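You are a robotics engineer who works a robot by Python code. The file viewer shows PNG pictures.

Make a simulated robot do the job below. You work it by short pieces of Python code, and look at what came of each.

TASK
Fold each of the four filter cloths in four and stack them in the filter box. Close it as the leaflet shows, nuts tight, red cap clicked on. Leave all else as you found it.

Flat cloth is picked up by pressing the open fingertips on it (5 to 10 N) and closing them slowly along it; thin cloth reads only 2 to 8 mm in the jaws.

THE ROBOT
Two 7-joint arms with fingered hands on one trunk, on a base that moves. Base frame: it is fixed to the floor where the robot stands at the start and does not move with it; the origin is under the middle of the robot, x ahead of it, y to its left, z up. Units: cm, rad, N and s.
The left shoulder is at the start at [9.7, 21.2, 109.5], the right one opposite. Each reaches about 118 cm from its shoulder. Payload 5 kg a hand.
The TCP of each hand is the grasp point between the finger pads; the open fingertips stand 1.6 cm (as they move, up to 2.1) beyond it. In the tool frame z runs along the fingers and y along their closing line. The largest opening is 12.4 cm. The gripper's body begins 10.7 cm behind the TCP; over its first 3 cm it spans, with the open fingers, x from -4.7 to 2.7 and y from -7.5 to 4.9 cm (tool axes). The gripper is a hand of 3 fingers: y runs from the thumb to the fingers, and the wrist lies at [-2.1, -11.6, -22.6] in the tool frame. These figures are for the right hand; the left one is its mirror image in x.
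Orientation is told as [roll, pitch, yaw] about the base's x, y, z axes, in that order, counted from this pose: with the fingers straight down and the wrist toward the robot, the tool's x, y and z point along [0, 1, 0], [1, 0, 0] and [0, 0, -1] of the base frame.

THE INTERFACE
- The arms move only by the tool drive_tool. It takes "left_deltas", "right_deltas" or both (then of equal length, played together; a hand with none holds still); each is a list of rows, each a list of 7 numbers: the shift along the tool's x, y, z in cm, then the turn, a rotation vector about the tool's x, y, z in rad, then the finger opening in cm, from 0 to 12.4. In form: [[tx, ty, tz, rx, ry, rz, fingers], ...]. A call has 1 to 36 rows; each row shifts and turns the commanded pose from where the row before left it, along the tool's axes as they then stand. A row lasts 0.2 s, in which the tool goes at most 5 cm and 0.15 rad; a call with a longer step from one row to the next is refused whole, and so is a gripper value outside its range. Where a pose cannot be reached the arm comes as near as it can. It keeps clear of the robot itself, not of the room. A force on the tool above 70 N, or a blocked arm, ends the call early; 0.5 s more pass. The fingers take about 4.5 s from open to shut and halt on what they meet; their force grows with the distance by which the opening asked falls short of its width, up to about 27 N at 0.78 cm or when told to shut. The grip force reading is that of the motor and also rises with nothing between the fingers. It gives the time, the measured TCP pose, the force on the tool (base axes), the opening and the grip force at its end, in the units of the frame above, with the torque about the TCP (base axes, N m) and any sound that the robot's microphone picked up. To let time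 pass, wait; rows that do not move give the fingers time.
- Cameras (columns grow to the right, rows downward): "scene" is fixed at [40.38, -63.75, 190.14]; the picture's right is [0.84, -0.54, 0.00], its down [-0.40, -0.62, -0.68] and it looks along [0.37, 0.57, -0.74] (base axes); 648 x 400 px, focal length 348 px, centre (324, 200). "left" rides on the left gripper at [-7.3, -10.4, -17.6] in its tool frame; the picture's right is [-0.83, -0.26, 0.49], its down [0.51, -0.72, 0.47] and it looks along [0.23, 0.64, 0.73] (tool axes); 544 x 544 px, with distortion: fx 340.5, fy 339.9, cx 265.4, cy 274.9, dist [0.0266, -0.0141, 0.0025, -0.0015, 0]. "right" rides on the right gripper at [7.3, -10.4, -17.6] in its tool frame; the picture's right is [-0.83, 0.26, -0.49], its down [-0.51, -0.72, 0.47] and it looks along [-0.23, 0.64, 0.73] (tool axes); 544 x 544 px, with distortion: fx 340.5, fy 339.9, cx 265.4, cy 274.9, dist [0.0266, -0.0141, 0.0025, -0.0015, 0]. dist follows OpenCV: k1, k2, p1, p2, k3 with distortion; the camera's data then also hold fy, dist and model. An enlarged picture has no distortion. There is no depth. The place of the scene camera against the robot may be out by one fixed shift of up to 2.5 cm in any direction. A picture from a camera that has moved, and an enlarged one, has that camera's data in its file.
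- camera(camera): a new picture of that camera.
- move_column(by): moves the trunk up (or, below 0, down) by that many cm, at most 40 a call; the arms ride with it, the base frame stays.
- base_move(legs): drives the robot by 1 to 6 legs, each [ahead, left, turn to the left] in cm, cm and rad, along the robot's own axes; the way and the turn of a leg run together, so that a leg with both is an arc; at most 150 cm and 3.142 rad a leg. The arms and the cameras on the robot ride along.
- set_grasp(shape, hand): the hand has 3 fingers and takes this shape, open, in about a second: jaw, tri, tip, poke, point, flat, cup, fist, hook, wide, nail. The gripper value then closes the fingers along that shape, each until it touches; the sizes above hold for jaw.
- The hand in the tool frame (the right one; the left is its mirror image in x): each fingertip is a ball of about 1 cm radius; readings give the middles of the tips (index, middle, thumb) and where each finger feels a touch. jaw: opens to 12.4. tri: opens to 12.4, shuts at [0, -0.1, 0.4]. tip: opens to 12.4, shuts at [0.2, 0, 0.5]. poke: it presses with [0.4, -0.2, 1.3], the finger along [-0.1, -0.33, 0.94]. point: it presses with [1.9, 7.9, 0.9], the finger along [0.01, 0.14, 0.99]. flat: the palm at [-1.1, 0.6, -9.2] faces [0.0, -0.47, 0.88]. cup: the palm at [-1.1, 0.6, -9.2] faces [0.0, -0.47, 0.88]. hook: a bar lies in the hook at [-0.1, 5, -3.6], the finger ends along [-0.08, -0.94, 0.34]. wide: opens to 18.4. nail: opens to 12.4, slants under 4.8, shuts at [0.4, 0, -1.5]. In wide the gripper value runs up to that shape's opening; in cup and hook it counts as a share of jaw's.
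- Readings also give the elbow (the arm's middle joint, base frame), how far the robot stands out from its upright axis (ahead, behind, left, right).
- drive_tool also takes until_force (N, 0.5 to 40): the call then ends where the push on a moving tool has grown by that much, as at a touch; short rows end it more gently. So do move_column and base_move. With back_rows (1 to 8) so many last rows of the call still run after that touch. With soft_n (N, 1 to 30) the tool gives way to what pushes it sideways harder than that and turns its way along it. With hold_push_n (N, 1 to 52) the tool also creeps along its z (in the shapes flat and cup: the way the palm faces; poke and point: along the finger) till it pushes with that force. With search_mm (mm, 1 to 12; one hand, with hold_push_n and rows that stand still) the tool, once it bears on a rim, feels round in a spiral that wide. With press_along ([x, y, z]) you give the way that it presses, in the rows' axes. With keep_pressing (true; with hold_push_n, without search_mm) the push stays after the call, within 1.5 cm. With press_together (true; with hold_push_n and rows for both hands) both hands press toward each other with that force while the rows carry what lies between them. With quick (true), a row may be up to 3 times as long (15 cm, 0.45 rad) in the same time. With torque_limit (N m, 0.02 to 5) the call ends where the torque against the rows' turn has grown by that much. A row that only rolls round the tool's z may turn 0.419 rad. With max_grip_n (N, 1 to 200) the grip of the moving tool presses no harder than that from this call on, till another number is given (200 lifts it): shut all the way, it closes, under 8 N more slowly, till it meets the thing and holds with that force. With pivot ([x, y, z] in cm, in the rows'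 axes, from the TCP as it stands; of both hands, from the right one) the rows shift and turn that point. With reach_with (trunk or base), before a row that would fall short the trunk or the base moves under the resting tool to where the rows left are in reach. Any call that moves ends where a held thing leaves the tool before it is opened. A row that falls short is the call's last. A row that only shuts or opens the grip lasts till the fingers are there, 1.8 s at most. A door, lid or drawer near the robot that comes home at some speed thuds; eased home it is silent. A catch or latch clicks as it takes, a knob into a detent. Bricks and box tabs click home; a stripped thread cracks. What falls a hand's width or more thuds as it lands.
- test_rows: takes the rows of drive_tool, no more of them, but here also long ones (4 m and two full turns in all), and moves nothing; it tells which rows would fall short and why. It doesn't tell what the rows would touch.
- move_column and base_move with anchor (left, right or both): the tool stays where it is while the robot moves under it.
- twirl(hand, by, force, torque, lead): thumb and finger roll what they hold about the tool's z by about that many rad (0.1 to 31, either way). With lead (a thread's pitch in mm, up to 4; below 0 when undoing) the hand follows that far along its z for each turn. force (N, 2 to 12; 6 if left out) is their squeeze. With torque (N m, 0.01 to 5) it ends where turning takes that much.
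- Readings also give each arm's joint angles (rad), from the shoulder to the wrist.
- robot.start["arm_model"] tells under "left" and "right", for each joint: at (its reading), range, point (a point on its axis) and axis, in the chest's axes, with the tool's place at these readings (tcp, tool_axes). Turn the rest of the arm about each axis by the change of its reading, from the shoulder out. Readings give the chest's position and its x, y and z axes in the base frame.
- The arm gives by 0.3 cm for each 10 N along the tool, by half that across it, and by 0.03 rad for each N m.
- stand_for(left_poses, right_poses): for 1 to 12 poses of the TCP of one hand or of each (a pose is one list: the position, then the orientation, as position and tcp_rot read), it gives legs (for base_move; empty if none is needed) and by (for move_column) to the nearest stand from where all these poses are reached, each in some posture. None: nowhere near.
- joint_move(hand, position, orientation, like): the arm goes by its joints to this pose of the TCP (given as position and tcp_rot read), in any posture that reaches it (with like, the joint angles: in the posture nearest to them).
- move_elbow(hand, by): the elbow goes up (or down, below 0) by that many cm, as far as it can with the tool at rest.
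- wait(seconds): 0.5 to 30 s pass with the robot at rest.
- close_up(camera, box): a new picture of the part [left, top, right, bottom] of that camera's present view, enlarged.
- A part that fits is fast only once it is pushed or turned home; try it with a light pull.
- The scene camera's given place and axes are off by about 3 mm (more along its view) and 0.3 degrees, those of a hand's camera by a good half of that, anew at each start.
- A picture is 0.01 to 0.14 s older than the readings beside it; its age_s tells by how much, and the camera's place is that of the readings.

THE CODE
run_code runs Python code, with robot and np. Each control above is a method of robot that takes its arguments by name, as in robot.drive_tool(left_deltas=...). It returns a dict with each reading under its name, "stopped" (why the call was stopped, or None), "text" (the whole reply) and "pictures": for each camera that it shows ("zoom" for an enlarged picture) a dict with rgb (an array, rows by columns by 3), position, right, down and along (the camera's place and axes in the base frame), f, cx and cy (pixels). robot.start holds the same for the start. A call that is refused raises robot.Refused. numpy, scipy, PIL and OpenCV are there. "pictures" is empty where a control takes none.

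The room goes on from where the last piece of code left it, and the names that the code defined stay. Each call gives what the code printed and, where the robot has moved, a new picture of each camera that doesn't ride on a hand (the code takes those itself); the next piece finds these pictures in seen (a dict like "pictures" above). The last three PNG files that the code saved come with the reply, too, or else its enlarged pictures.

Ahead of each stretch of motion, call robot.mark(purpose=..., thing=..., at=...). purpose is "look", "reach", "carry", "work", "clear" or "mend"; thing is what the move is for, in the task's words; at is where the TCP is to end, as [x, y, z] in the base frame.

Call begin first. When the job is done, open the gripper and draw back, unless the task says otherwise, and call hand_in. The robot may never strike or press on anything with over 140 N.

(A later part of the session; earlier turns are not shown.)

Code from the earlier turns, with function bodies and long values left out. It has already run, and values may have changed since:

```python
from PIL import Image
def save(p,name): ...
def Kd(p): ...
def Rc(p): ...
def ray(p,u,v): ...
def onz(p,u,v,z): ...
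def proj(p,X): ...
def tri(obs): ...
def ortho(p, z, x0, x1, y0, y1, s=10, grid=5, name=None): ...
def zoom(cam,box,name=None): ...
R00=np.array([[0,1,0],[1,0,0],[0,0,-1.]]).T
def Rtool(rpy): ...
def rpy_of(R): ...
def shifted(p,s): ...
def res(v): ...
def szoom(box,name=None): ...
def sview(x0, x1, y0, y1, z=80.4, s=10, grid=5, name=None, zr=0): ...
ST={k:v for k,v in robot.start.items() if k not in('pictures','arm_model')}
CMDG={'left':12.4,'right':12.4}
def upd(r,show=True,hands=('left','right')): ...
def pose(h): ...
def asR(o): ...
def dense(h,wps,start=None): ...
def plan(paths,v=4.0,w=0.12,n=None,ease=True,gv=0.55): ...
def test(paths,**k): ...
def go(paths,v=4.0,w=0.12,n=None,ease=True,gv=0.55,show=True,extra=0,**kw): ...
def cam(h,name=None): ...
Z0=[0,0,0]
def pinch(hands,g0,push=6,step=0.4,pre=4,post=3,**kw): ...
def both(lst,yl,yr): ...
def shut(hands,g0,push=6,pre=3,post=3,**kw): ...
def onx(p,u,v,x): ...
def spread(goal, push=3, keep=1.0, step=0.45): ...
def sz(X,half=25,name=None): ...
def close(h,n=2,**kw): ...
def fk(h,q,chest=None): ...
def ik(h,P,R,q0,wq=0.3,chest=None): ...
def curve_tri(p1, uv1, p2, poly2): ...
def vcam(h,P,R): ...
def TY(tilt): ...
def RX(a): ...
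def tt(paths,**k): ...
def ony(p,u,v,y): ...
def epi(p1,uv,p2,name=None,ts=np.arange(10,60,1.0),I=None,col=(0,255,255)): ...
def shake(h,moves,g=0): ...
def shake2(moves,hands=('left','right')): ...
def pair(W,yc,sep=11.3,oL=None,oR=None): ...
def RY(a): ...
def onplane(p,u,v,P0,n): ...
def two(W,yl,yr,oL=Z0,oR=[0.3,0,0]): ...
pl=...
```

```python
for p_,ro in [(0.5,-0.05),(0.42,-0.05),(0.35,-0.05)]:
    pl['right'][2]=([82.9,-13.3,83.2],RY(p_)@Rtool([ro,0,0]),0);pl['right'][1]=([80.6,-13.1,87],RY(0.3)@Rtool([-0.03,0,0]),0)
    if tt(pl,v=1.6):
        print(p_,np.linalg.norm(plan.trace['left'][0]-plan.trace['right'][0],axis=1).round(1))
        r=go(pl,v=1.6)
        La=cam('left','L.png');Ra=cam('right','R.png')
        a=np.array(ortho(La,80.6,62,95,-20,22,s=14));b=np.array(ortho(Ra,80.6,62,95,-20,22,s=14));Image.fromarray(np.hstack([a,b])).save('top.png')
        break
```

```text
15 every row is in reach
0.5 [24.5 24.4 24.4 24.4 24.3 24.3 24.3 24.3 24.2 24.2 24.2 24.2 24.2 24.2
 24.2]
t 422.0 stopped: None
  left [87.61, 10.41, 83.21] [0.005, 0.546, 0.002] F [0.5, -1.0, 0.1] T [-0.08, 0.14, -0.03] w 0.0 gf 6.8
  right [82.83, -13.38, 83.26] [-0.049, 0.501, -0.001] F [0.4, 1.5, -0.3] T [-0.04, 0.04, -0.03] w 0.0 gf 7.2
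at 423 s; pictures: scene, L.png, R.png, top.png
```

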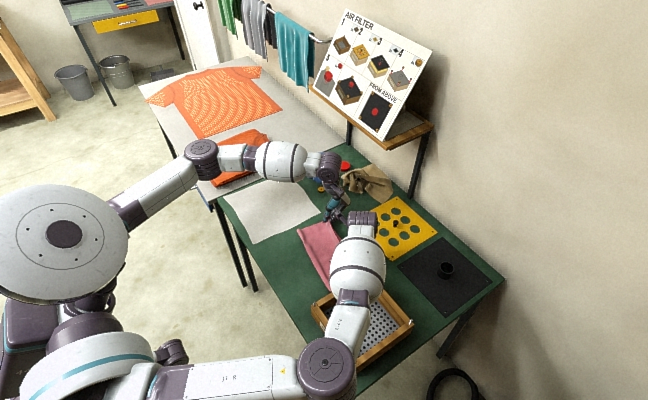

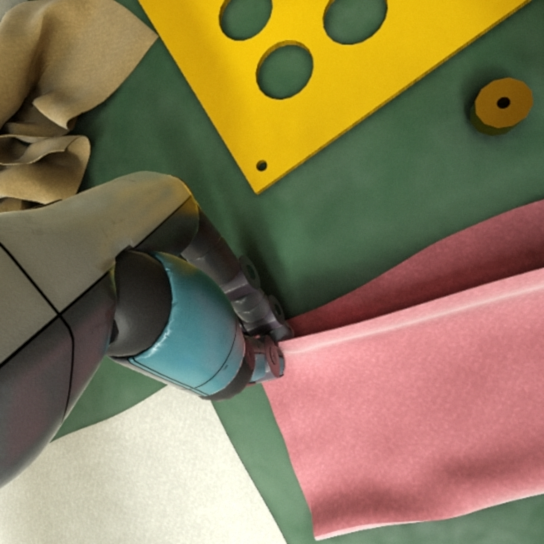

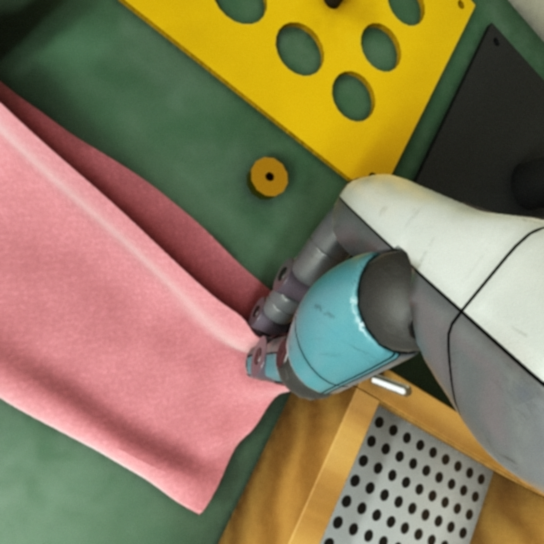

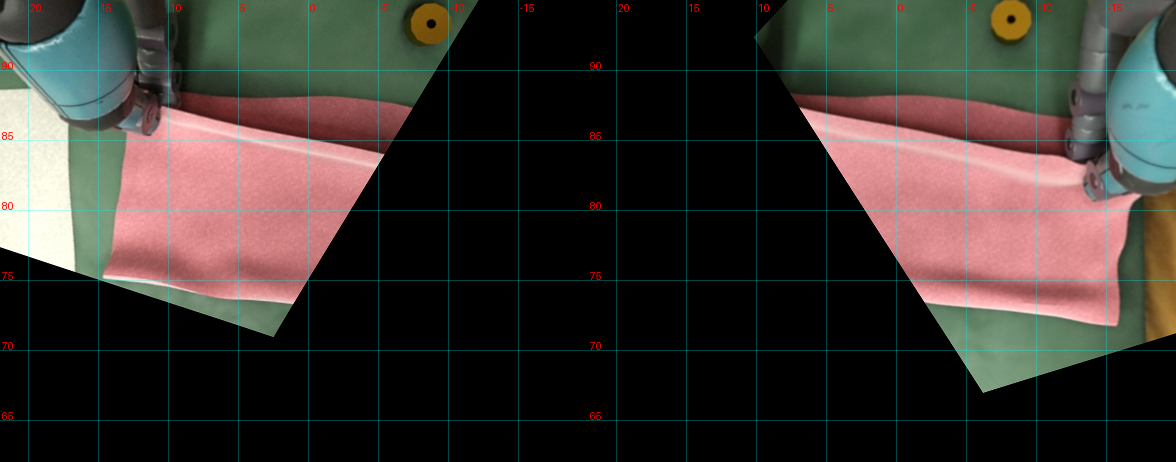

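```python
robot.mark(purpose='clear',thing='pink filter cloth',at=[85,-13,89])
PL,RLc=pose('left');PR,RRc=pose('right')
r=go({'left':[(PL+[0.5,0,0.5],RLc,2.5)],'right':[(PR+[0.3,0,0.5],RRc,2.5)]},ease=False,extra=1,show=False)
pl={'left':[(PL+[3,0,4],RY(0.45)@R00,3.2),([84,4,93],RY(0.2)@R00,3.2),([73,-6,92],Z0,3.2)],
    'right':[(PR+[2.2,0,4.5],RY(0.35)@R00,3.2),([80,-20,99],[0.5,0.1,0],5),([66,-30,103],[1.2,0,0.1],6)]}
if tt(pl,v=3):
    r=go(pl,v=3)
    La=cam('left','L.png');Ra=cam('right','R.png')
    a=np.array(ortho(La,80.6,62,95,-20,22,s=14));b=np.array(sview(62,95,-20,22,z=80.6,s=14));Image.fromarray(np.hstack([a,b])).save('top.png')
```

```text
14 every row is in reach
t 428.1 stopped: None
  left [73.01, -6.06, 92.11] [-0.004, 0.001, 0.005] F [0.7, 0.3, 0.2] T [-0.06, 0.15, -0.06] w 3.12 gf 0.1
  right [66.11, -29.89, 103.19] [1.19, -0.002, 0.096] F [1.4, -1.1, -0.9] T [0.17, 0.04, 0.27] w 5.85 gf 0.0
at 428 s; pictures: scene, L.png, R.png, top.png
```

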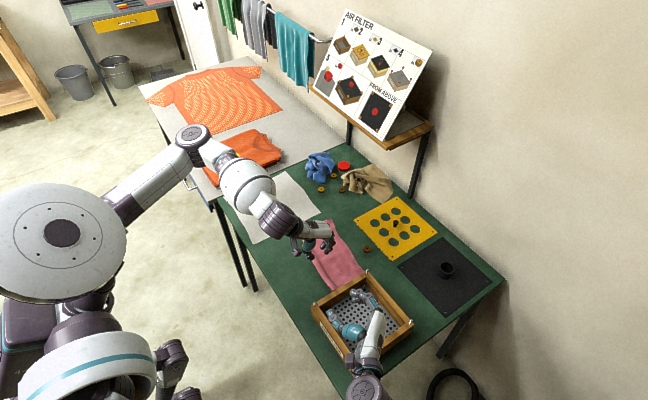

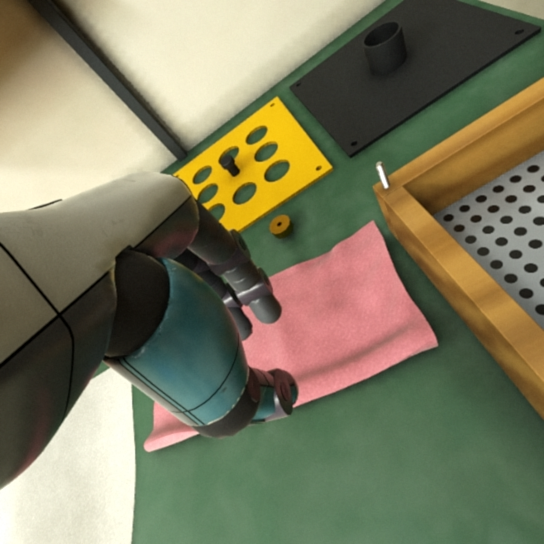

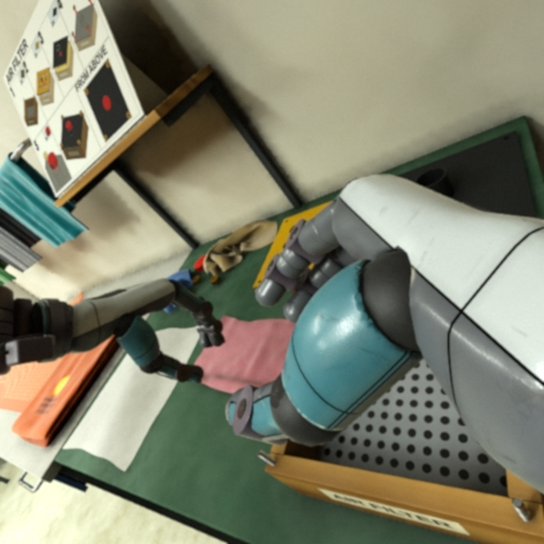

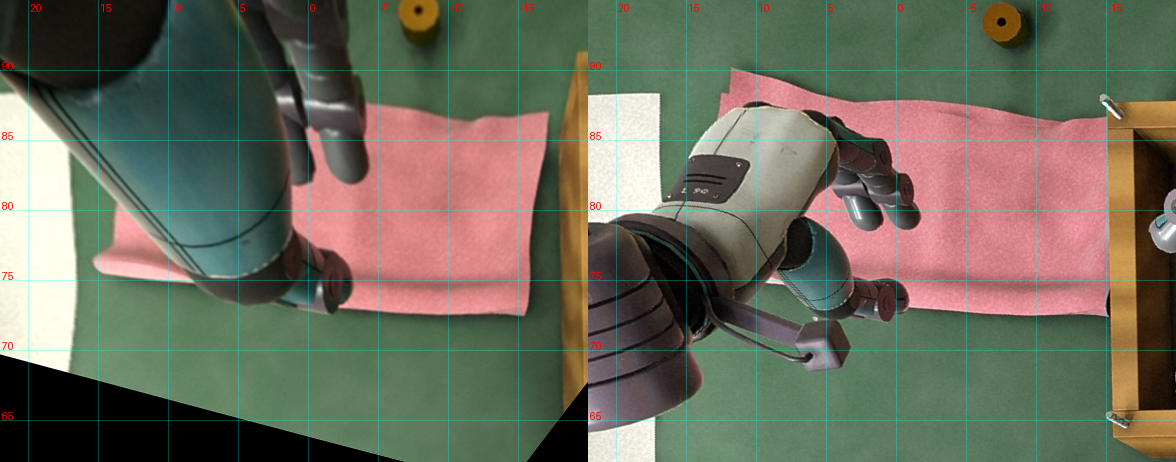

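```python
robot.mark(purpose='reach',thing='pink filter cloth crease',at=[73.6,-13.3,81.8])
RP=[0,-0.01,-0.07]
pl={'left':[([73.5,-12.5,86.5],RP,3.2),([73.6,-13.3,81.95],RP,3.2)]}
if tt(pl,v=2):
    r=go(pl,v=2)
    r=shut(('left',),3.2,push=3.5,max_grip_n=7)
    zl=zoom('left',[200,200,440,440],'L.png')
```

```text
9 every row is in reach
t 430.2 stopped: None
  left [73.6, -13.32, 81.97] [0.0, -0.009, -0.07] F [0.8, 0.1, 0.3] T [-0.02, 0.15, -0.04] w 3.12 gf 0.0
t 433.3 stopped: None
  left [73.64, -13.32, 81.86] [0.002, -0.01, -0.07] F [1.4, 0.0, 4.8] T [0.03, 0.1, -0.04] w 0.0 gf 7.1
   | left_mean force: [1.04, 0.08, 3.65]
   | right_mean force: [1.39, -0.93, -0.99]
   tips [[-0.76, 0.66, 0.47], [1.47, 0.37, 0.41], [0.25, -1.33, 0.29]]
at 433 s; pictures: scene, L.png
```

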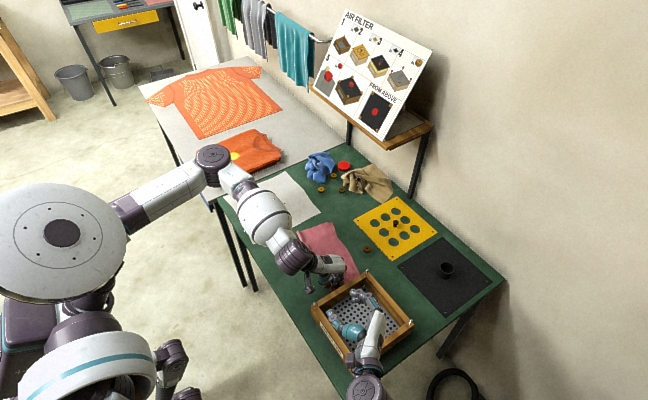

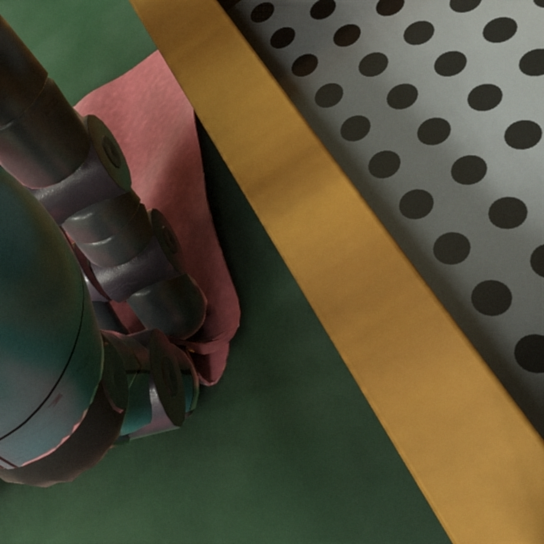

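```python
print({h:pose(h) for h in ('left','right')})
print(CMDG)
p=robot.camera(camera='scene')['pictures']['scene']; save(p,'s.png')
cam('left','l.png'); cam('right','r.png')
```

```text
{'left': (array([ 73.64, -13.32,  81.86]), array([[ 0.06992276,  0.99750112,  0.01011521],
       [ 0.9975504 , -0.06993935,  0.00129569],
       [ 0.0019999 ,  0.00999983, -0.999948  ]])), 'right': (array([ 66.06, -29.91, 103.18]), array([[-0.03636439,  0.99520184, -0.0908346 ],
       [ 0.36987659,  0.09784321,  0.92391451],
       [ 0.92836897,  0.        , -0.37165987]]))}
{'left': 0, 'right': 6.0}
at 433 s; pictures: s.png, l.png, r.png
```

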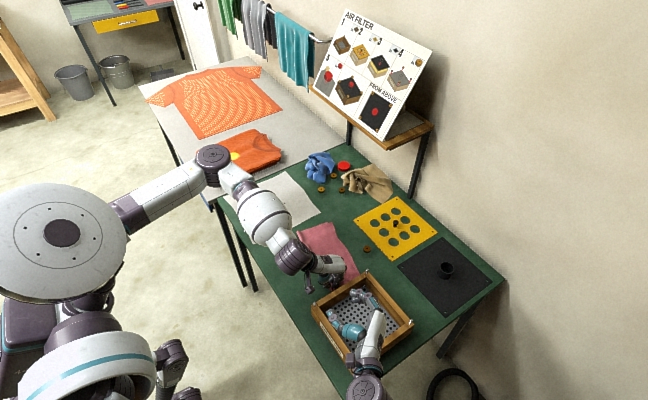

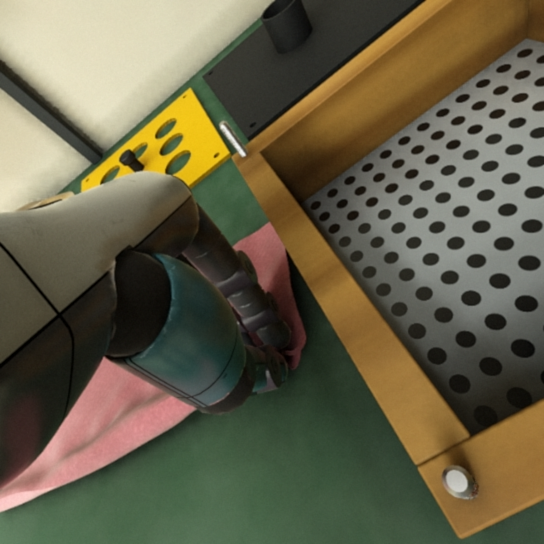

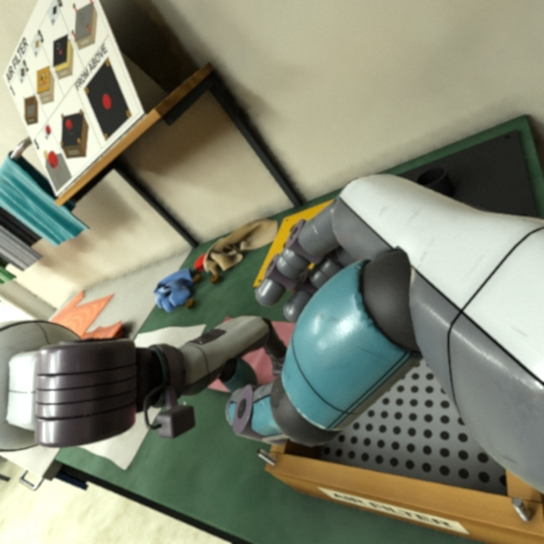

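```python
sview(60,100,-22,22,s=14,name='a.png')
PL,RL=pose('left');PR,RR=pose('right')
paths={'left':[([73.3,-12.5,88],[-0.05,0,0],0),([71.5,-6,103],[-0.3,0,0.2],0),([68,0,120],[-0.65,0,0.5],0)],
       'right':[(PR,RR,6),([65.5,-28,104],[1.25,0,0.1],5.5),([63,-22,106],[1.45,0,0.1],4.5)]}
print(tt(paths,v=3))
```

```text
16 right hand would fall short: row 16 (row 16: joint 1, 5 at its end (1 is at the shoulder); short by 0.5 cm and 0.035 rad; another posture of the arm reaches the last pose; with reach_with the robot looks for a place from which the rows are in reach)
False
at 433 s; pictures: scene, a.png
```

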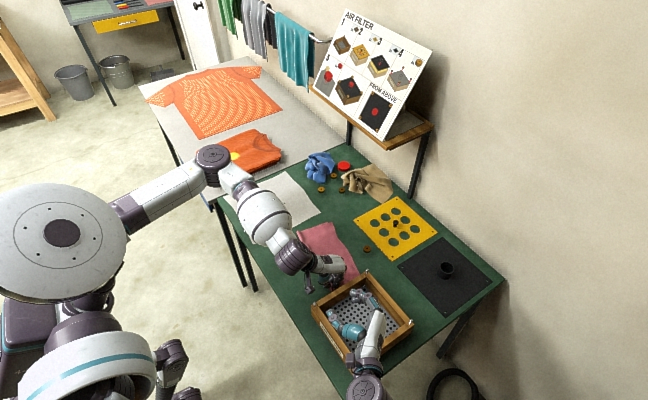

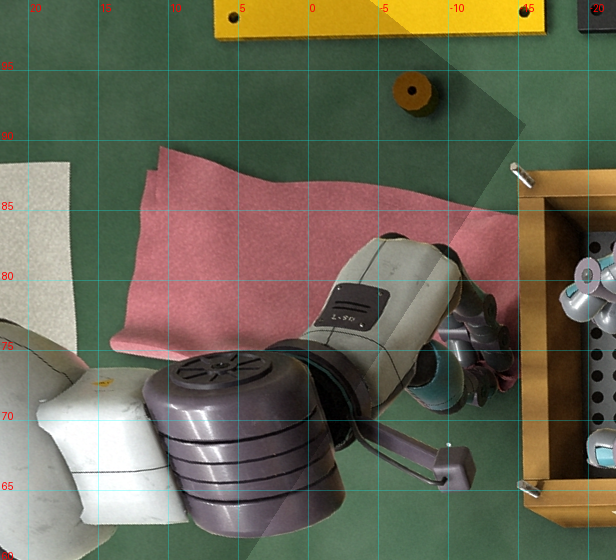

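```python
paths={'left':[([73.3,-12.5,88],[-0.05,0,0],0),([71.5,-7,103],[-0.3,0,0.2],0),([68,-2,120],[-0.65,0,0.5],0)],
       'right':[(PR,RR,6),([65.5,-28,104],[1.25,0,0.1],5.5),([64.5,-24,105],[1.38,0,0.1],4.5)]}
if tt(paths,v=3):
    robot.mark(purpose='work',thing='pink filter cloth',at=[68,-2,120])
    r=go(paths,v=3,extra=2)
    print(r['left_fingertips'])
    sz([70,-2,103],40,'a.png'); cam('right','r.png'); cam('left','l.png')
```

```text
15 every row is in reach
t 437.0 stopped: None
  left [68.06, -1.93, 119.81] [-0.649, 0.003, 0.494] F [0.6, -0.1, 0.0] T [0.03, 0.1, -0.03] w 0.0 gf 7.0
  right [64.46, -24.03, 104.98] [1.384, 0.003, 0.103] F [1.1, -1.3, -1.0] T [0.17, -0.02, 0.23] w 4.48 gf 0.0
   | left_mean force: [0.51, 0.17, -0.04]
   | right_mean force: [1.2, -1.2, -0.91]
[[-0.95, 0.5, 0.5], [1.47, 0.37, 0.41], [0.25, -1.33, 0.29]]
at 438 s; pictures: scene, a.png, r.png, l.png
```

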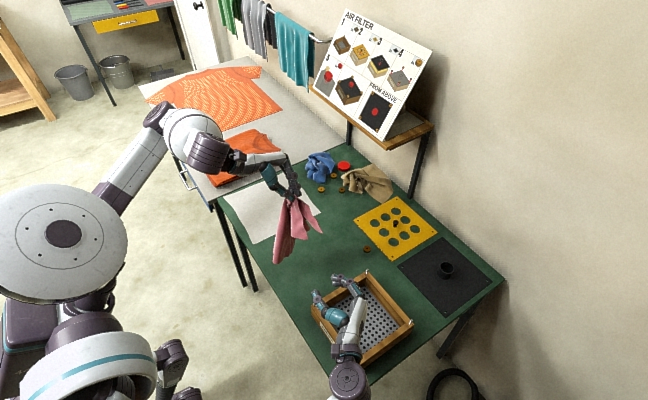

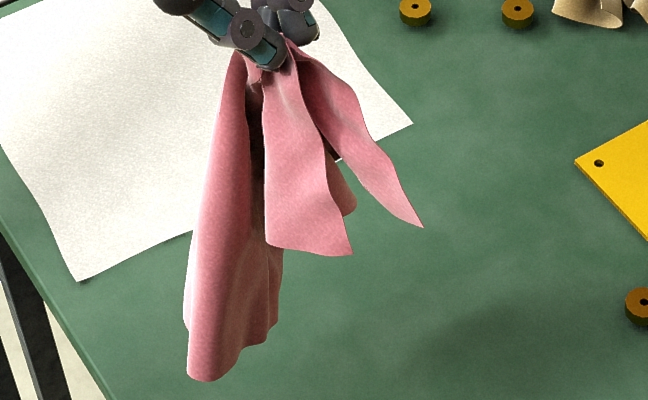

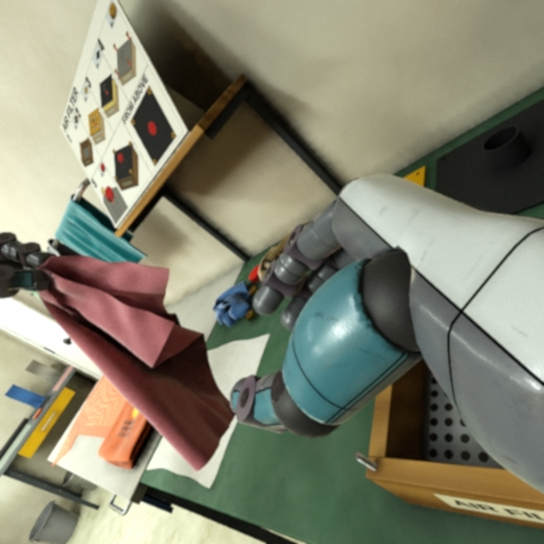

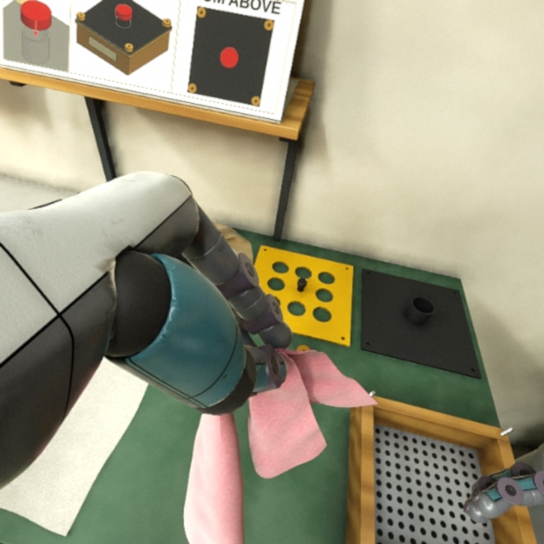

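```python
pS=sz([72,-2,108],26,'a.png'); pR=zoom('right',[20,220,250,450],'r.png'); pL=zoom('left',[180,320,400,540],'l.png')
print(pS['rgb'].shape,pR['rgb'].shape)
```

```text
(400, 648, 3) (544, 544, 3)
at 440 s; pictures: a.png, r.png, l.png
```

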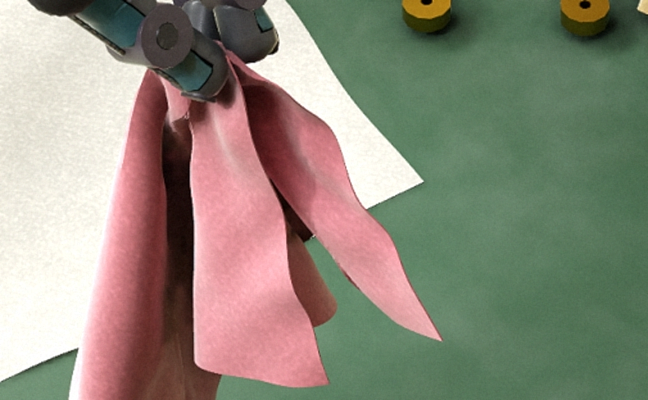

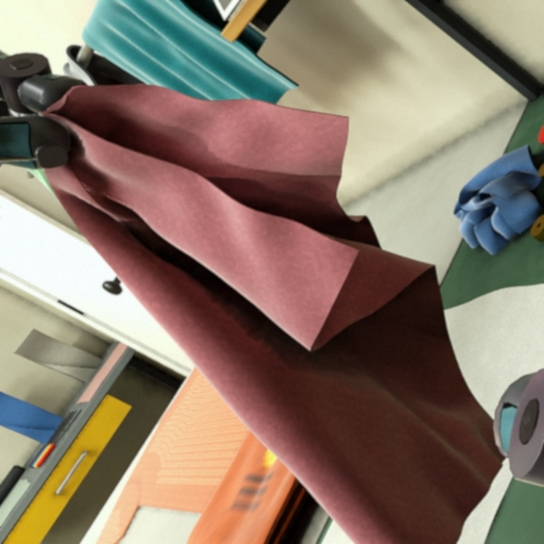

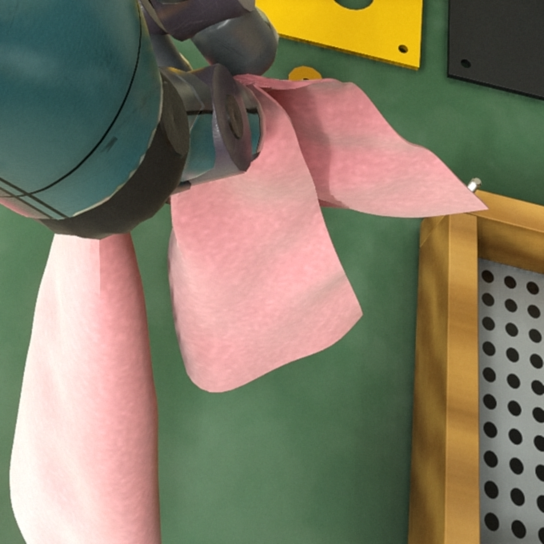

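```python
A=tri([(pS,328,384),(pR,358,250),(pL,362,315)]);print('A',A)
Bc=tri([(pS,442,342),(pR,348,117),(pL,487,208)]);print('B',Bc)
A2=tri([(pS,197,364),(pR,312,350),(pL,205,390)]);print('A2',A2)
print('A edge',curve_tri(pR,[(210,180),(270,215),(320,234)],pS,[(225,55),(245,110),(262,170),(286,225),(292,290),(312,330),(328,384)]))
print('B edge',curve_tri(pR,[(165,88),(240,99),(300,111)],pS,[(230,55),(290,98),(328,125),(360,200),(390,235),(410,290),(442,342)]))
print('B side',curve_tri(pR,[(345,145),(338,180),(340,203)],pL,[(487,208),(450,214),(410,218),(370,214),(320,204)]))
```

```text
A (array([ 68.01074521,  -8.93466734, 106.95566006]), [0.12, 0.22, 0.1])
B (array([ 71.16783996, -12.05392702, 110.7803362 ]), [0.14, 0.18, 0.05])
A2 (array([ 64.81152758,  -4.16736007, 105.22484046]), [0.09, 0.25, 0.17])
Traceback (most recent call last):
  File "code136", line 4, in <module>
    print('A edge',curve_tri(pR,[(210,180),(270,215),(320,234)],pS,[(225,55),(245,110),(262,170),(286,225),(292,290),(312,330),(328,384)]))
                   ~~~~~~~~~^^^^^^^^^^^^^^^^^^^^^^^^^^^^^^^^^^^^^^^^^^^^^^^^^^^^^^^^^^^^^^^^^^^^^^^^^^^^^^^^^^^^^^^^^^^^^^^^^^^^^^^^^^^^^^
  File "code62", line 8, in curve_tri
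    u=a+(b-a)*s;X,e=tri([(p1,*uv1),(p2,*u)])
                    ~~~^^^^^^^^^^^^^^^^^^^^^
  File "code4", line 28, in tri
    for p,u,v in obs:
        ^^^^^
ValueError: too many values to unpack (expected 3)
at 440 s; pictures: none, as the robot has not moved
```

```python
np.set_printoptions(precision=2,suppress=True)
for uv in [(130,150),(210,180),(270,215),(320,234)]: print('A edge',curve_tri(pR,uv,pS,[(225,55),(245,110),(262,170),(286,225),(292,290),(312,330),(328,384)]))
for uv in [(165,88),(240,99),(300,111)]: print('B edge',curve_tri(pR,uv,pS,[(230,55),(290,98),(328,125),(360,200),(390,235),(410,290),(442,342)]))
for uv in [(345,145),(338,180),(340,203)]: print('B side',curve_tri(pR,uv,pL,[(487,208),(450,214),(410,218),(370,214),(320,204)]))
for uv in [(345,280),(328,316)]: print('A side',curve_tri(pR,uv,pL,[(362,315),(330,345),(290,362),(240,385),(205,390)]))
```

```text
A edge (array([ 67. ,  -8.2, 116.2]), 0.04, array([286., 225.]))
A edge (array([ 65.8, -12.9, 113.6]), 0.15, array([325., 375.]))
A edge (array([ 66.5, -11.4, 111.1]), 0.05, array([327., 380.]))
A edge (array([ 67.4,  -9.9, 108.9]), 0.13, array([326., 377.]))
B edge (array([ 69.7,  -8.6, 116.7]), 0.0, array([357., 194.]))
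B edge (array([ 70.4, -10. , 114.3]), 0.0, array([397., 253.]))
B edge (array([ 70.5, -11.9, 112.4]), 0.0, array([427., 318.]))
B side (array([ 70.9, -10.9, 110.1]), 0.0, array([448., 214.]))
B side (array([ 70.6,  -8.4, 109.1]), 0.0, array([370., 214.]))
B side (array([ 70.7,  -6.6, 108.2]), 0.18, array([320., 204.]))
A side (array([ 67.1,  -8.3, 106.7]), 0.0, array([339., 336.]))
A side (array([ 66. ,  -6.7, 106.1]), 0.01, array([288., 363.]))
at 440 s; pictures: none, as the robot has not moved
```

```python
pS=sz([68,0,98],40,'a.png'); pR=zoom('right',[60,270,290,500],'r.png'); pL=cam('left','l.png')
```

```text
at 440 s; pictures: a.png, r.png, l.png
```

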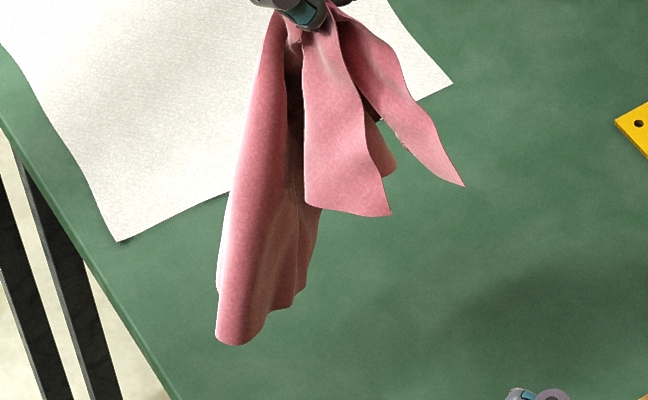

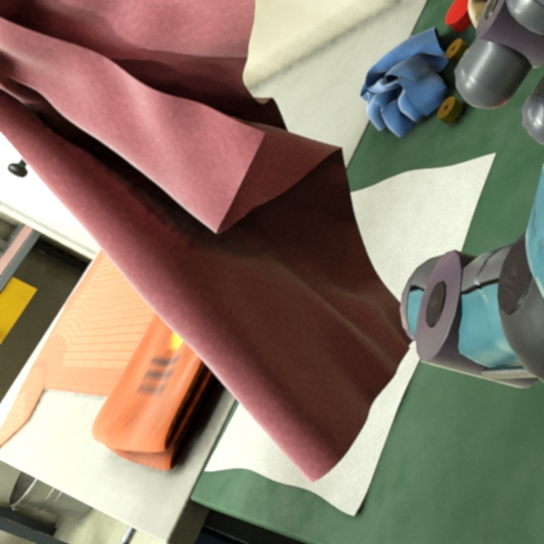

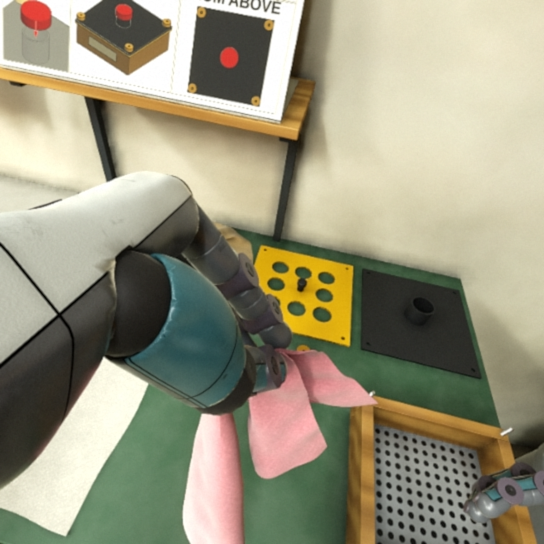

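```python
print(tri([(pS,232,345),(pR,315,481)]),tri([(pS,300,290),(pR,412,335)]),tri([(pS,318,215),(pR,343,149)]))
PR,RR=pose('right')
paths={'left':[([67.5,6.5,117],[-0.65,0,0.5],0),([68.5,7.5,112.5],[-0.6,0,0.5],0),([72,4,106],[-0.55,0,0.5],0),([77,-1,99.5],[-0.5,0,0.5],0)],
       'right':[([66,-23.5,105],[1.35,0,0.12],4.5),([68,-23,104],[1.3,0,0.2],4.5),([72,-22.5,102],[1.2,0,0.3],4.5),([78,-21,99],[1.1,0,0.4],4.5)]}
if tt(paths,v=2.2):
    robot.mark(purpose='work',thing='pink filter cloth',at=[77,-1,99.5])
    r=go(paths,v=2.2,extra=1)
    pS=sz([76,0,89],32,'a.png'); pR=cam('right','r.png'); pL=cam('left','l.png')
```

```text
(array([58.01, -5.5 , 96.78]), [0.05, 0.05]) (array([65.38, -1.62, 92.56]), [0.68, 0.68]) (array([ 68.38,  -4.43, 102.18]), [2.84, 2.84])
16 every row is in reach
t 444.0 stopped: None
  left [77.0, -1.0, 99.58] [-0.502, 0.003, 0.502] F [0.3, 0.3, 0.3] T [-0.03, 0.1, -0.05] w 0.0 gf 6.6
  right [78.06, -21.0, 99.08] [1.098, -0.002, 0.4] F [1.1, -0.7, -1.0] T [0.18, 0.08, 0.16] w 4.52 gf 0.1
at 444 s; pictures: scene, a.png, r.png, l.png
```

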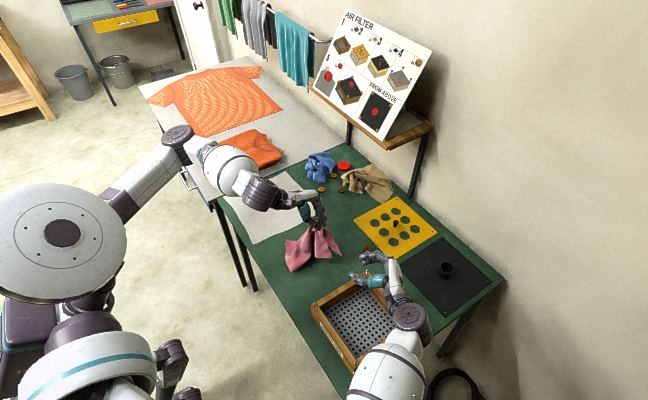

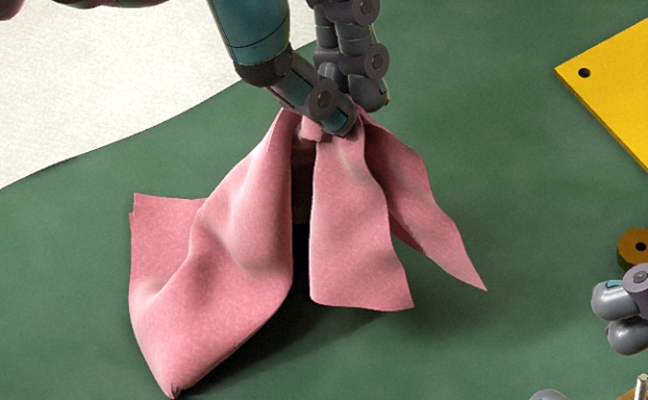

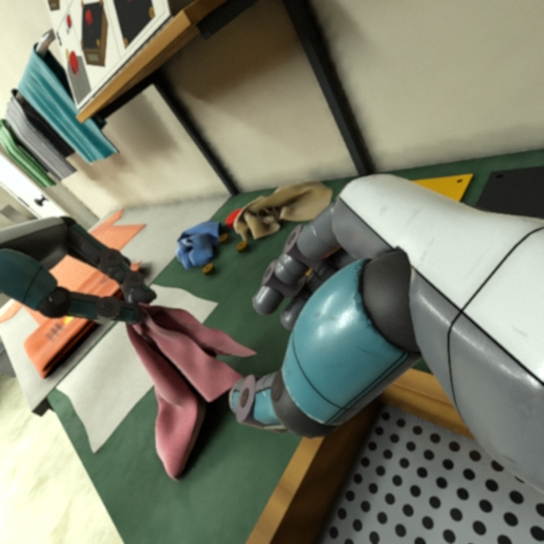

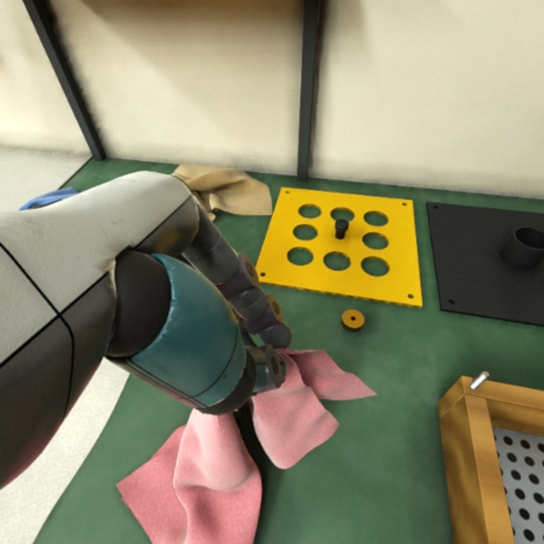

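```python
pS=sz([79,-6,91],18,'a.png'); pR=zoom('right',[120,280,280,440],'r.png'); pL=zoom('left',[220,320,400,500],'l.png')
```

```text
at 444 s; pictures: a.png, r.png, l.png
```

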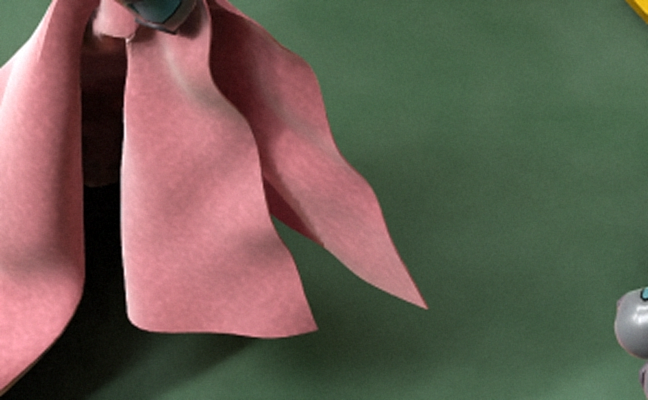

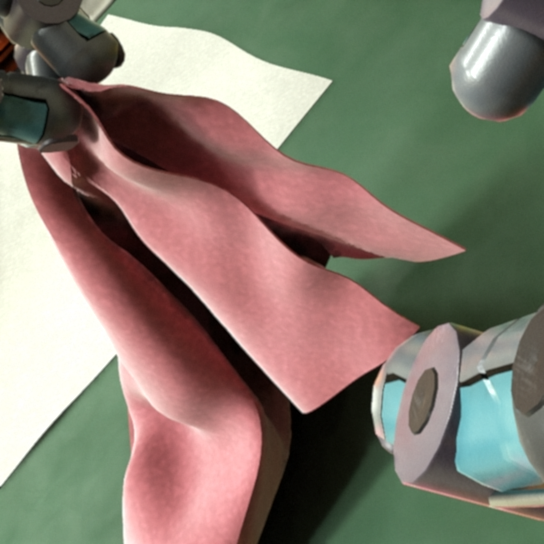

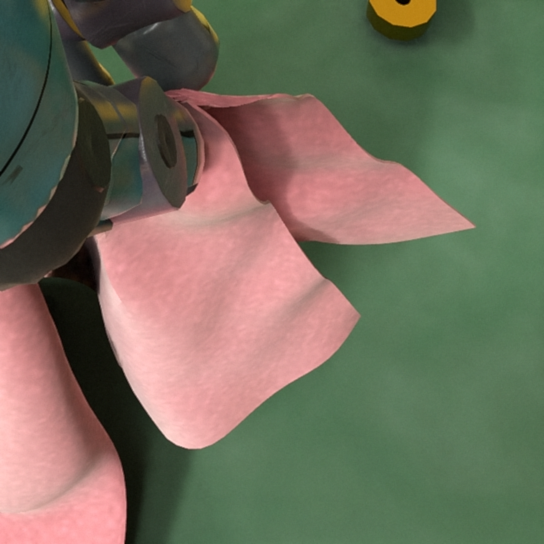

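```python
A=tri([(pS,317,329),(pR,419,327),(pL,360,316)]);print('A',A)
Bc=tri([(pS,428,309),(pR,466,251),(pL,475,227)]);print('B',Bc)
A2=tri([(pS,133,324),(pR,305,412),(pL,190,449)]);print('A2',A2)
print('A e1',tri([(pR,352,282),(pL,328,281)]),tri([(pR,225,190),(pL,270,205),(pS,250,130)]))
print('B e1',tri([(pR,345,175),(pL,400,164),(pS,370,186)]),tri([(pR,222,102),(pL,312,96),(pS,312,68)]))
for uv in [(430,261),(385,258),(332,257)]: print('B side',curve_tri(pR,uv,pL,[(475,227),(420,238),(360,245),(300,241)]))
for uv in [(385,360),(345,388)]: print('A side',curve_tri(pR,uv,pL,[(360,316),(330,358),(280,392),(225,438),(195,449)]))
```

```text
A (array([77.95, -7.09, 86.69]), [0.09, 0.16, 0.07])
B (array([80.18, -9.77, 89.36]), [0.08, 0.12, 0.04])
A2 (array([73.79, -2.83, 84.95]), [0.08, 0.2, 0.12])
A e1 (array([77.83, -5.9 , 89.2 ]), [0.07, 0.07]) (array([77.5 , -3.99, 93.96]), [0.14, 0.02, 0.15])
B e1 (array([79.81, -7.11, 92.89]), [0.11, 0.04, 0.12]) (array([79.32, -4.56, 96.37]), [0.12, 0.02, 0.13])
B side (array([79.6, -8.4, 89.2]), 0.0, array([425., 237.]))
B side (array([78.9, -7.2, 89.7]), 0.0, array([380., 243.]))
B side (array([78.1, -6.3, 90.8]), 0.13, array([350., 244.]))
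A side (array([76.7, -6.4, 86.6]), 0.0, array([332., 354.]))
A side (array([75.3, -5. , 86. ]), 0.01, array([273., 398.]))
at 444 s; pictures: none, as the robot has not moved
```

```python
o=[1.05,0,0.0]
paths={'right':[([77.7,-14.5,94],[1.05,0,0.12],7),([77.6,-7.6,89.9],o,7),([76.6,-7.0,89.2],o,5.2),([75.2,-6.0,88.4],o,2.8)]}
if tt(paths,v=2.2):
    robot.mark(purpose='reach',thing='pink filter cloth',at=[75.2,-6,88.4])
    r=go(paths,v=2.2,extra=1)
    pS=sz([76,-6,90],18,'a.png'); pR=zoom('right',[150,230,350,430],'r.png'); pL=zoom('left',[220,320,420,520],'l.png')
```

```text
18 every row is in reach
t 448.7 stopped: None
  right [75.17, -6.02, 88.38] [1.051, 0.007, -0.002] F [1.0, -1.2, -0.8] T [0.18, 0.03, 0.21] w 2.77 gf 0.1
at 449 s; pictures: scene, a.png, r.png, l.png
```

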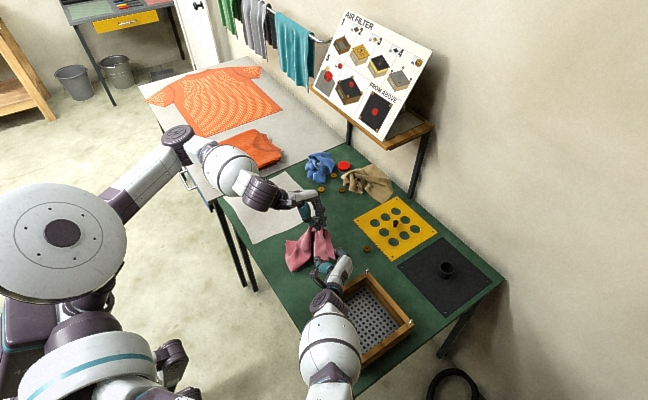

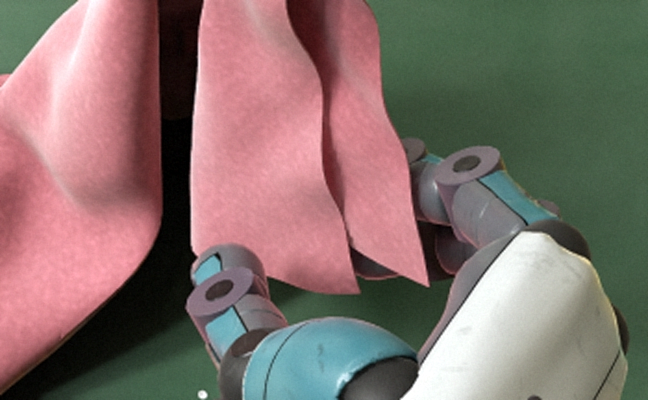

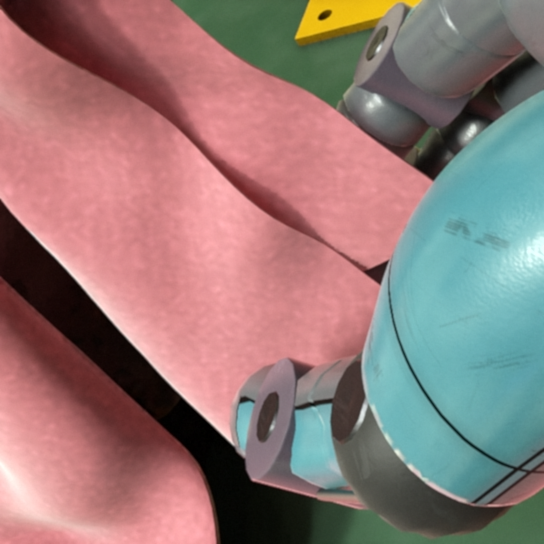

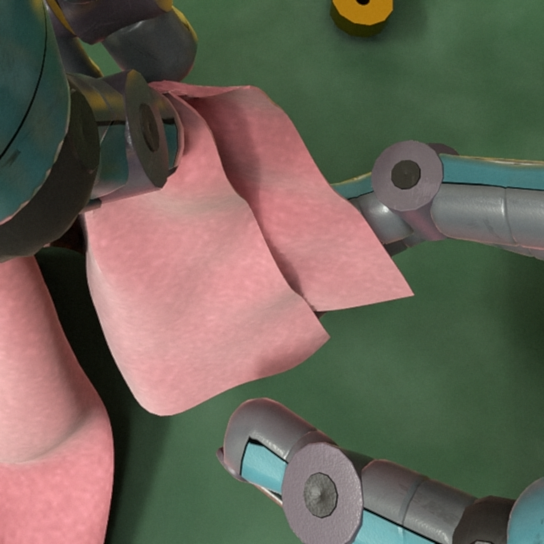

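```python
A=tri([(pS,360,292),(pL,329,338)]);Bc=tri([(pS,428,287),(pL,414,295)]);A2=tri([(pS,195,252),(pL,160,414)])
print(A,Bc,A2)
print('Bside',tri([(pS,352,248),(pL,315,311)]))
print('B e',tri([(pS,408,165),(pL,350,202)]),'A e',tri([(pS,324,90),(pL,248,205)]))
P,R=pose('right');print([ (P+R@np.array(t)).round(1) for t in ST['right_fingertips']])
```

```text
(array([76.34, -7.42, 86.63]), [0.02, 0.02]) (array([77.43, -9.55, 88.83]), [0.03, 0.03]) (array([73.28, -2.59, 85.25]), [0.0, 0.0])
Bside (array([76.51, -6.76, 88.16]), [0.03, 0.03])
B e (array([78.42, -7.12, 91.77]), [0.2, 0.2]) A e (array([77.19, -4.24, 93.12]), [0.14, 0.14])
[array([77.5, -5.2, 88.7]), array([77.5, -6.4, 86.8]), array([72.7, -5.6, 88.3])]
at 449 s; pictures: none, as the robot has not moved
```

```python
paths={'left':[([77,-1.8,102.5],[0.1,0,0.5],0)],'right':[([75.0,-5.2,90.4],[1.1,0,0],2.8)]}
if tt(paths,v=2.2,w=0.1):
    robot.mark(purpose='work',thing='pink filter cloth',at=[77,-1.8,102.5])
    r=go(paths,v=2.2,w=0.1,extra=1)
    pS=sz([76,-5,92],18,'a.png'); pR=zoom('right',[150,230,350,430],'r.png'); pL=cam('left','l.png')
```

```text
8 every row is in reach
t 450.7 stopped: None
  left [77.06, -1.74, 102.53] [0.101, -0.004, 0.506] F [0.6, 0.4, 0.1] T [-0.09, 0.11, -0.02] w 0.0 gf 6.1
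  right [74.96, -5.16, 90.38] [1.101, -0.006, 0.0] F [1.3, -1.2, -0.6] T [0.16, 0.05, 0.25] w 2.81 gf 0.1
at 451 s; pictures: scene, a.png, r.png, l.png
```

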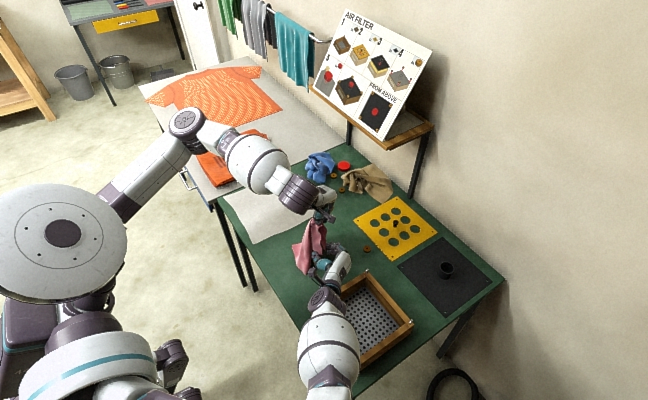

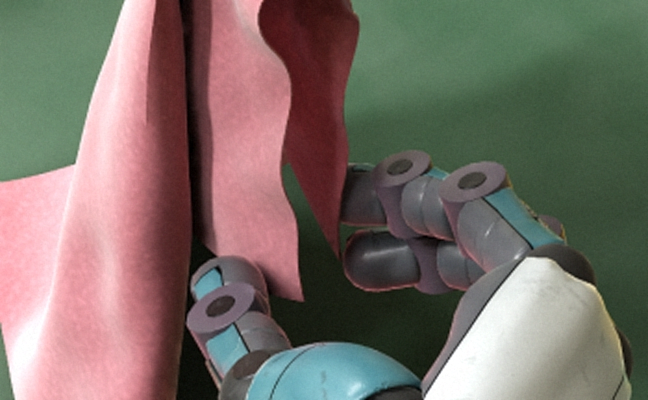

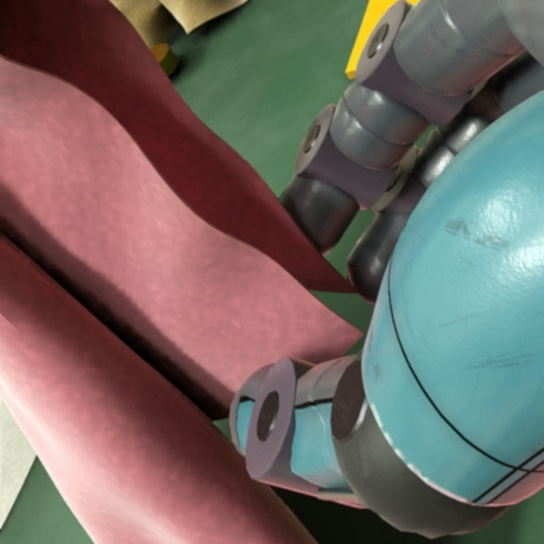

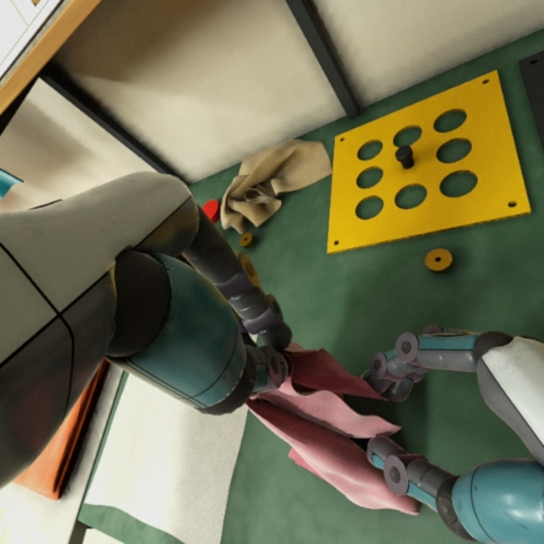

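```python
pL=zoom('left',[300,340,440,480],'l.png')
A=tri([(pS,304,301),(pR,363,334)]);Bc=tri([(pS,340,272),(pR,357,292)])
print(A,Bc)
for X in (A[0],Bc[0]): print(proj(pL,X))
print('A e',tri([(pS,281,180),(pR,205,220)]))
```

```text
(array([73.79, -7.09, 91.44]), [0.08, 0.08]) (array([75.47, -6.23, 90.71]), [0.08, 0.08])
[[418.23 365.01]]
[[381.16 269.89]]
A e (array([74.37, -5.08, 94.83]), [0.15, 0.15])
at 451 s; pictures: l.png
```

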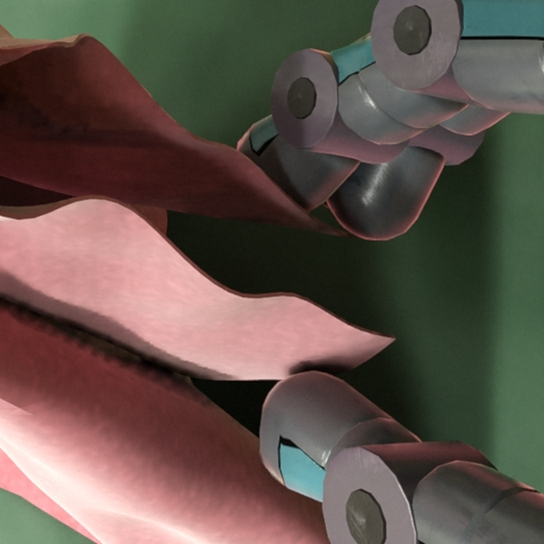

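```python
A=tri([(pS,304,301),(pR,363,334),(pL,395,339)]);Bc=tri([(pS,340,272),(pR,357,292),(pL,349,234)])
print(A,Bc)
print(tri([(pS,304,301),(pL,395,339)]),tri([(pS,340,272),(pL,349,234)]))
print(tri([(pR,363,334),(pL,395,339)]),tri([(pR,357,292),(pL,349,234)]))
print('A e',tri([(pS,281,180),(pR,205,220),(pL,240,293)]),tri([(pS,298,222),(pR,255,248),(pL,295,295)]))
print('B e',tri([(pS,346,140),(pR,205,120),(pL,188,135)]),tri([(pS,347,175),(pR,250,165),(pL,235,150)]))
P,R=pose('right');print([ (P+R@np.array(t)).round(1) for t in ST['right_fingertips']])
```

```text
(array([74.21, -6.54, 90.66]), [0.16, 0.14, 0.08]) (array([76.16, -5.38, 89.55]), [0.3, 0.16, 0.15])
(array([74.26, -6.28, 90.09]), [0.03, 0.03]) (array([76.47, -4.79, 88.04]), [0.02, 0.02])
(array([74.28, -6.54, 90.71]), [0.08, 0.08]) (array([76.25, -5.29, 89.66]), [0.02, 0.02])
A e (array([74.41, -5.01, 94.77]), [0.14, 0.16, 0.03]) (array([74.51, -5.63, 93.59]), [0.18, 0.09, 0.11])
B e (array([76.88, -4.48, 95.22]), [0.52, 0.15, 0.41]) (array([76.9 , -4.65, 93.61]), [0.51, 0.18, 0.36])
[array([77.4, -4.2, 91. ]), array([77.3, -5.5, 88.8]), array([72.5, -4.8, 90.3])]
at 451 s; pictures: none, as the robot has not moved
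```

```python
robot.mark(purpose='reach',thing='pink filter cloth',at=[75.3,-4.2,91.4])
r=go({'right':[([75.3,-4.2,91.4],[1.25,0,0],2.8)]},v=1.5,w=0.1)
close('right',3)
pS=sz([76,-5,93],18,'a.png'); pR=zoom('right',[150,230,350,430],'r.png'); pL=zoom('left',[280,320,460,500],'l.png')
```

```text
t 452.4 stopped: None
  right [75.32, -4.22, 91.48] [1.25, 0.0, 0.0] F [1.1, -1.4, -0.8] T [0.16, 0.02, 0.23] w 2.81 gf 0.0
t 454.8 stopped: None
  right [75.32, -4.19, 91.49] [1.25, -0.001, 0.002] F [1.1, -1.5, -0.7] T [0.15, 0.01, 0.25] w 0.0 gf 6.6
   | left_mean force: [0.61, 0.17, 0.14]
   | right_mean force: [1.07, -1.39, -0.77]
   tips [[0.9, 0.79, 0.52], [-1.58, 0.24, 0.54], [-0.02, -1.02, 0.5]]
at 455 s; pictures: scene, a.png, r.png, l.png
```

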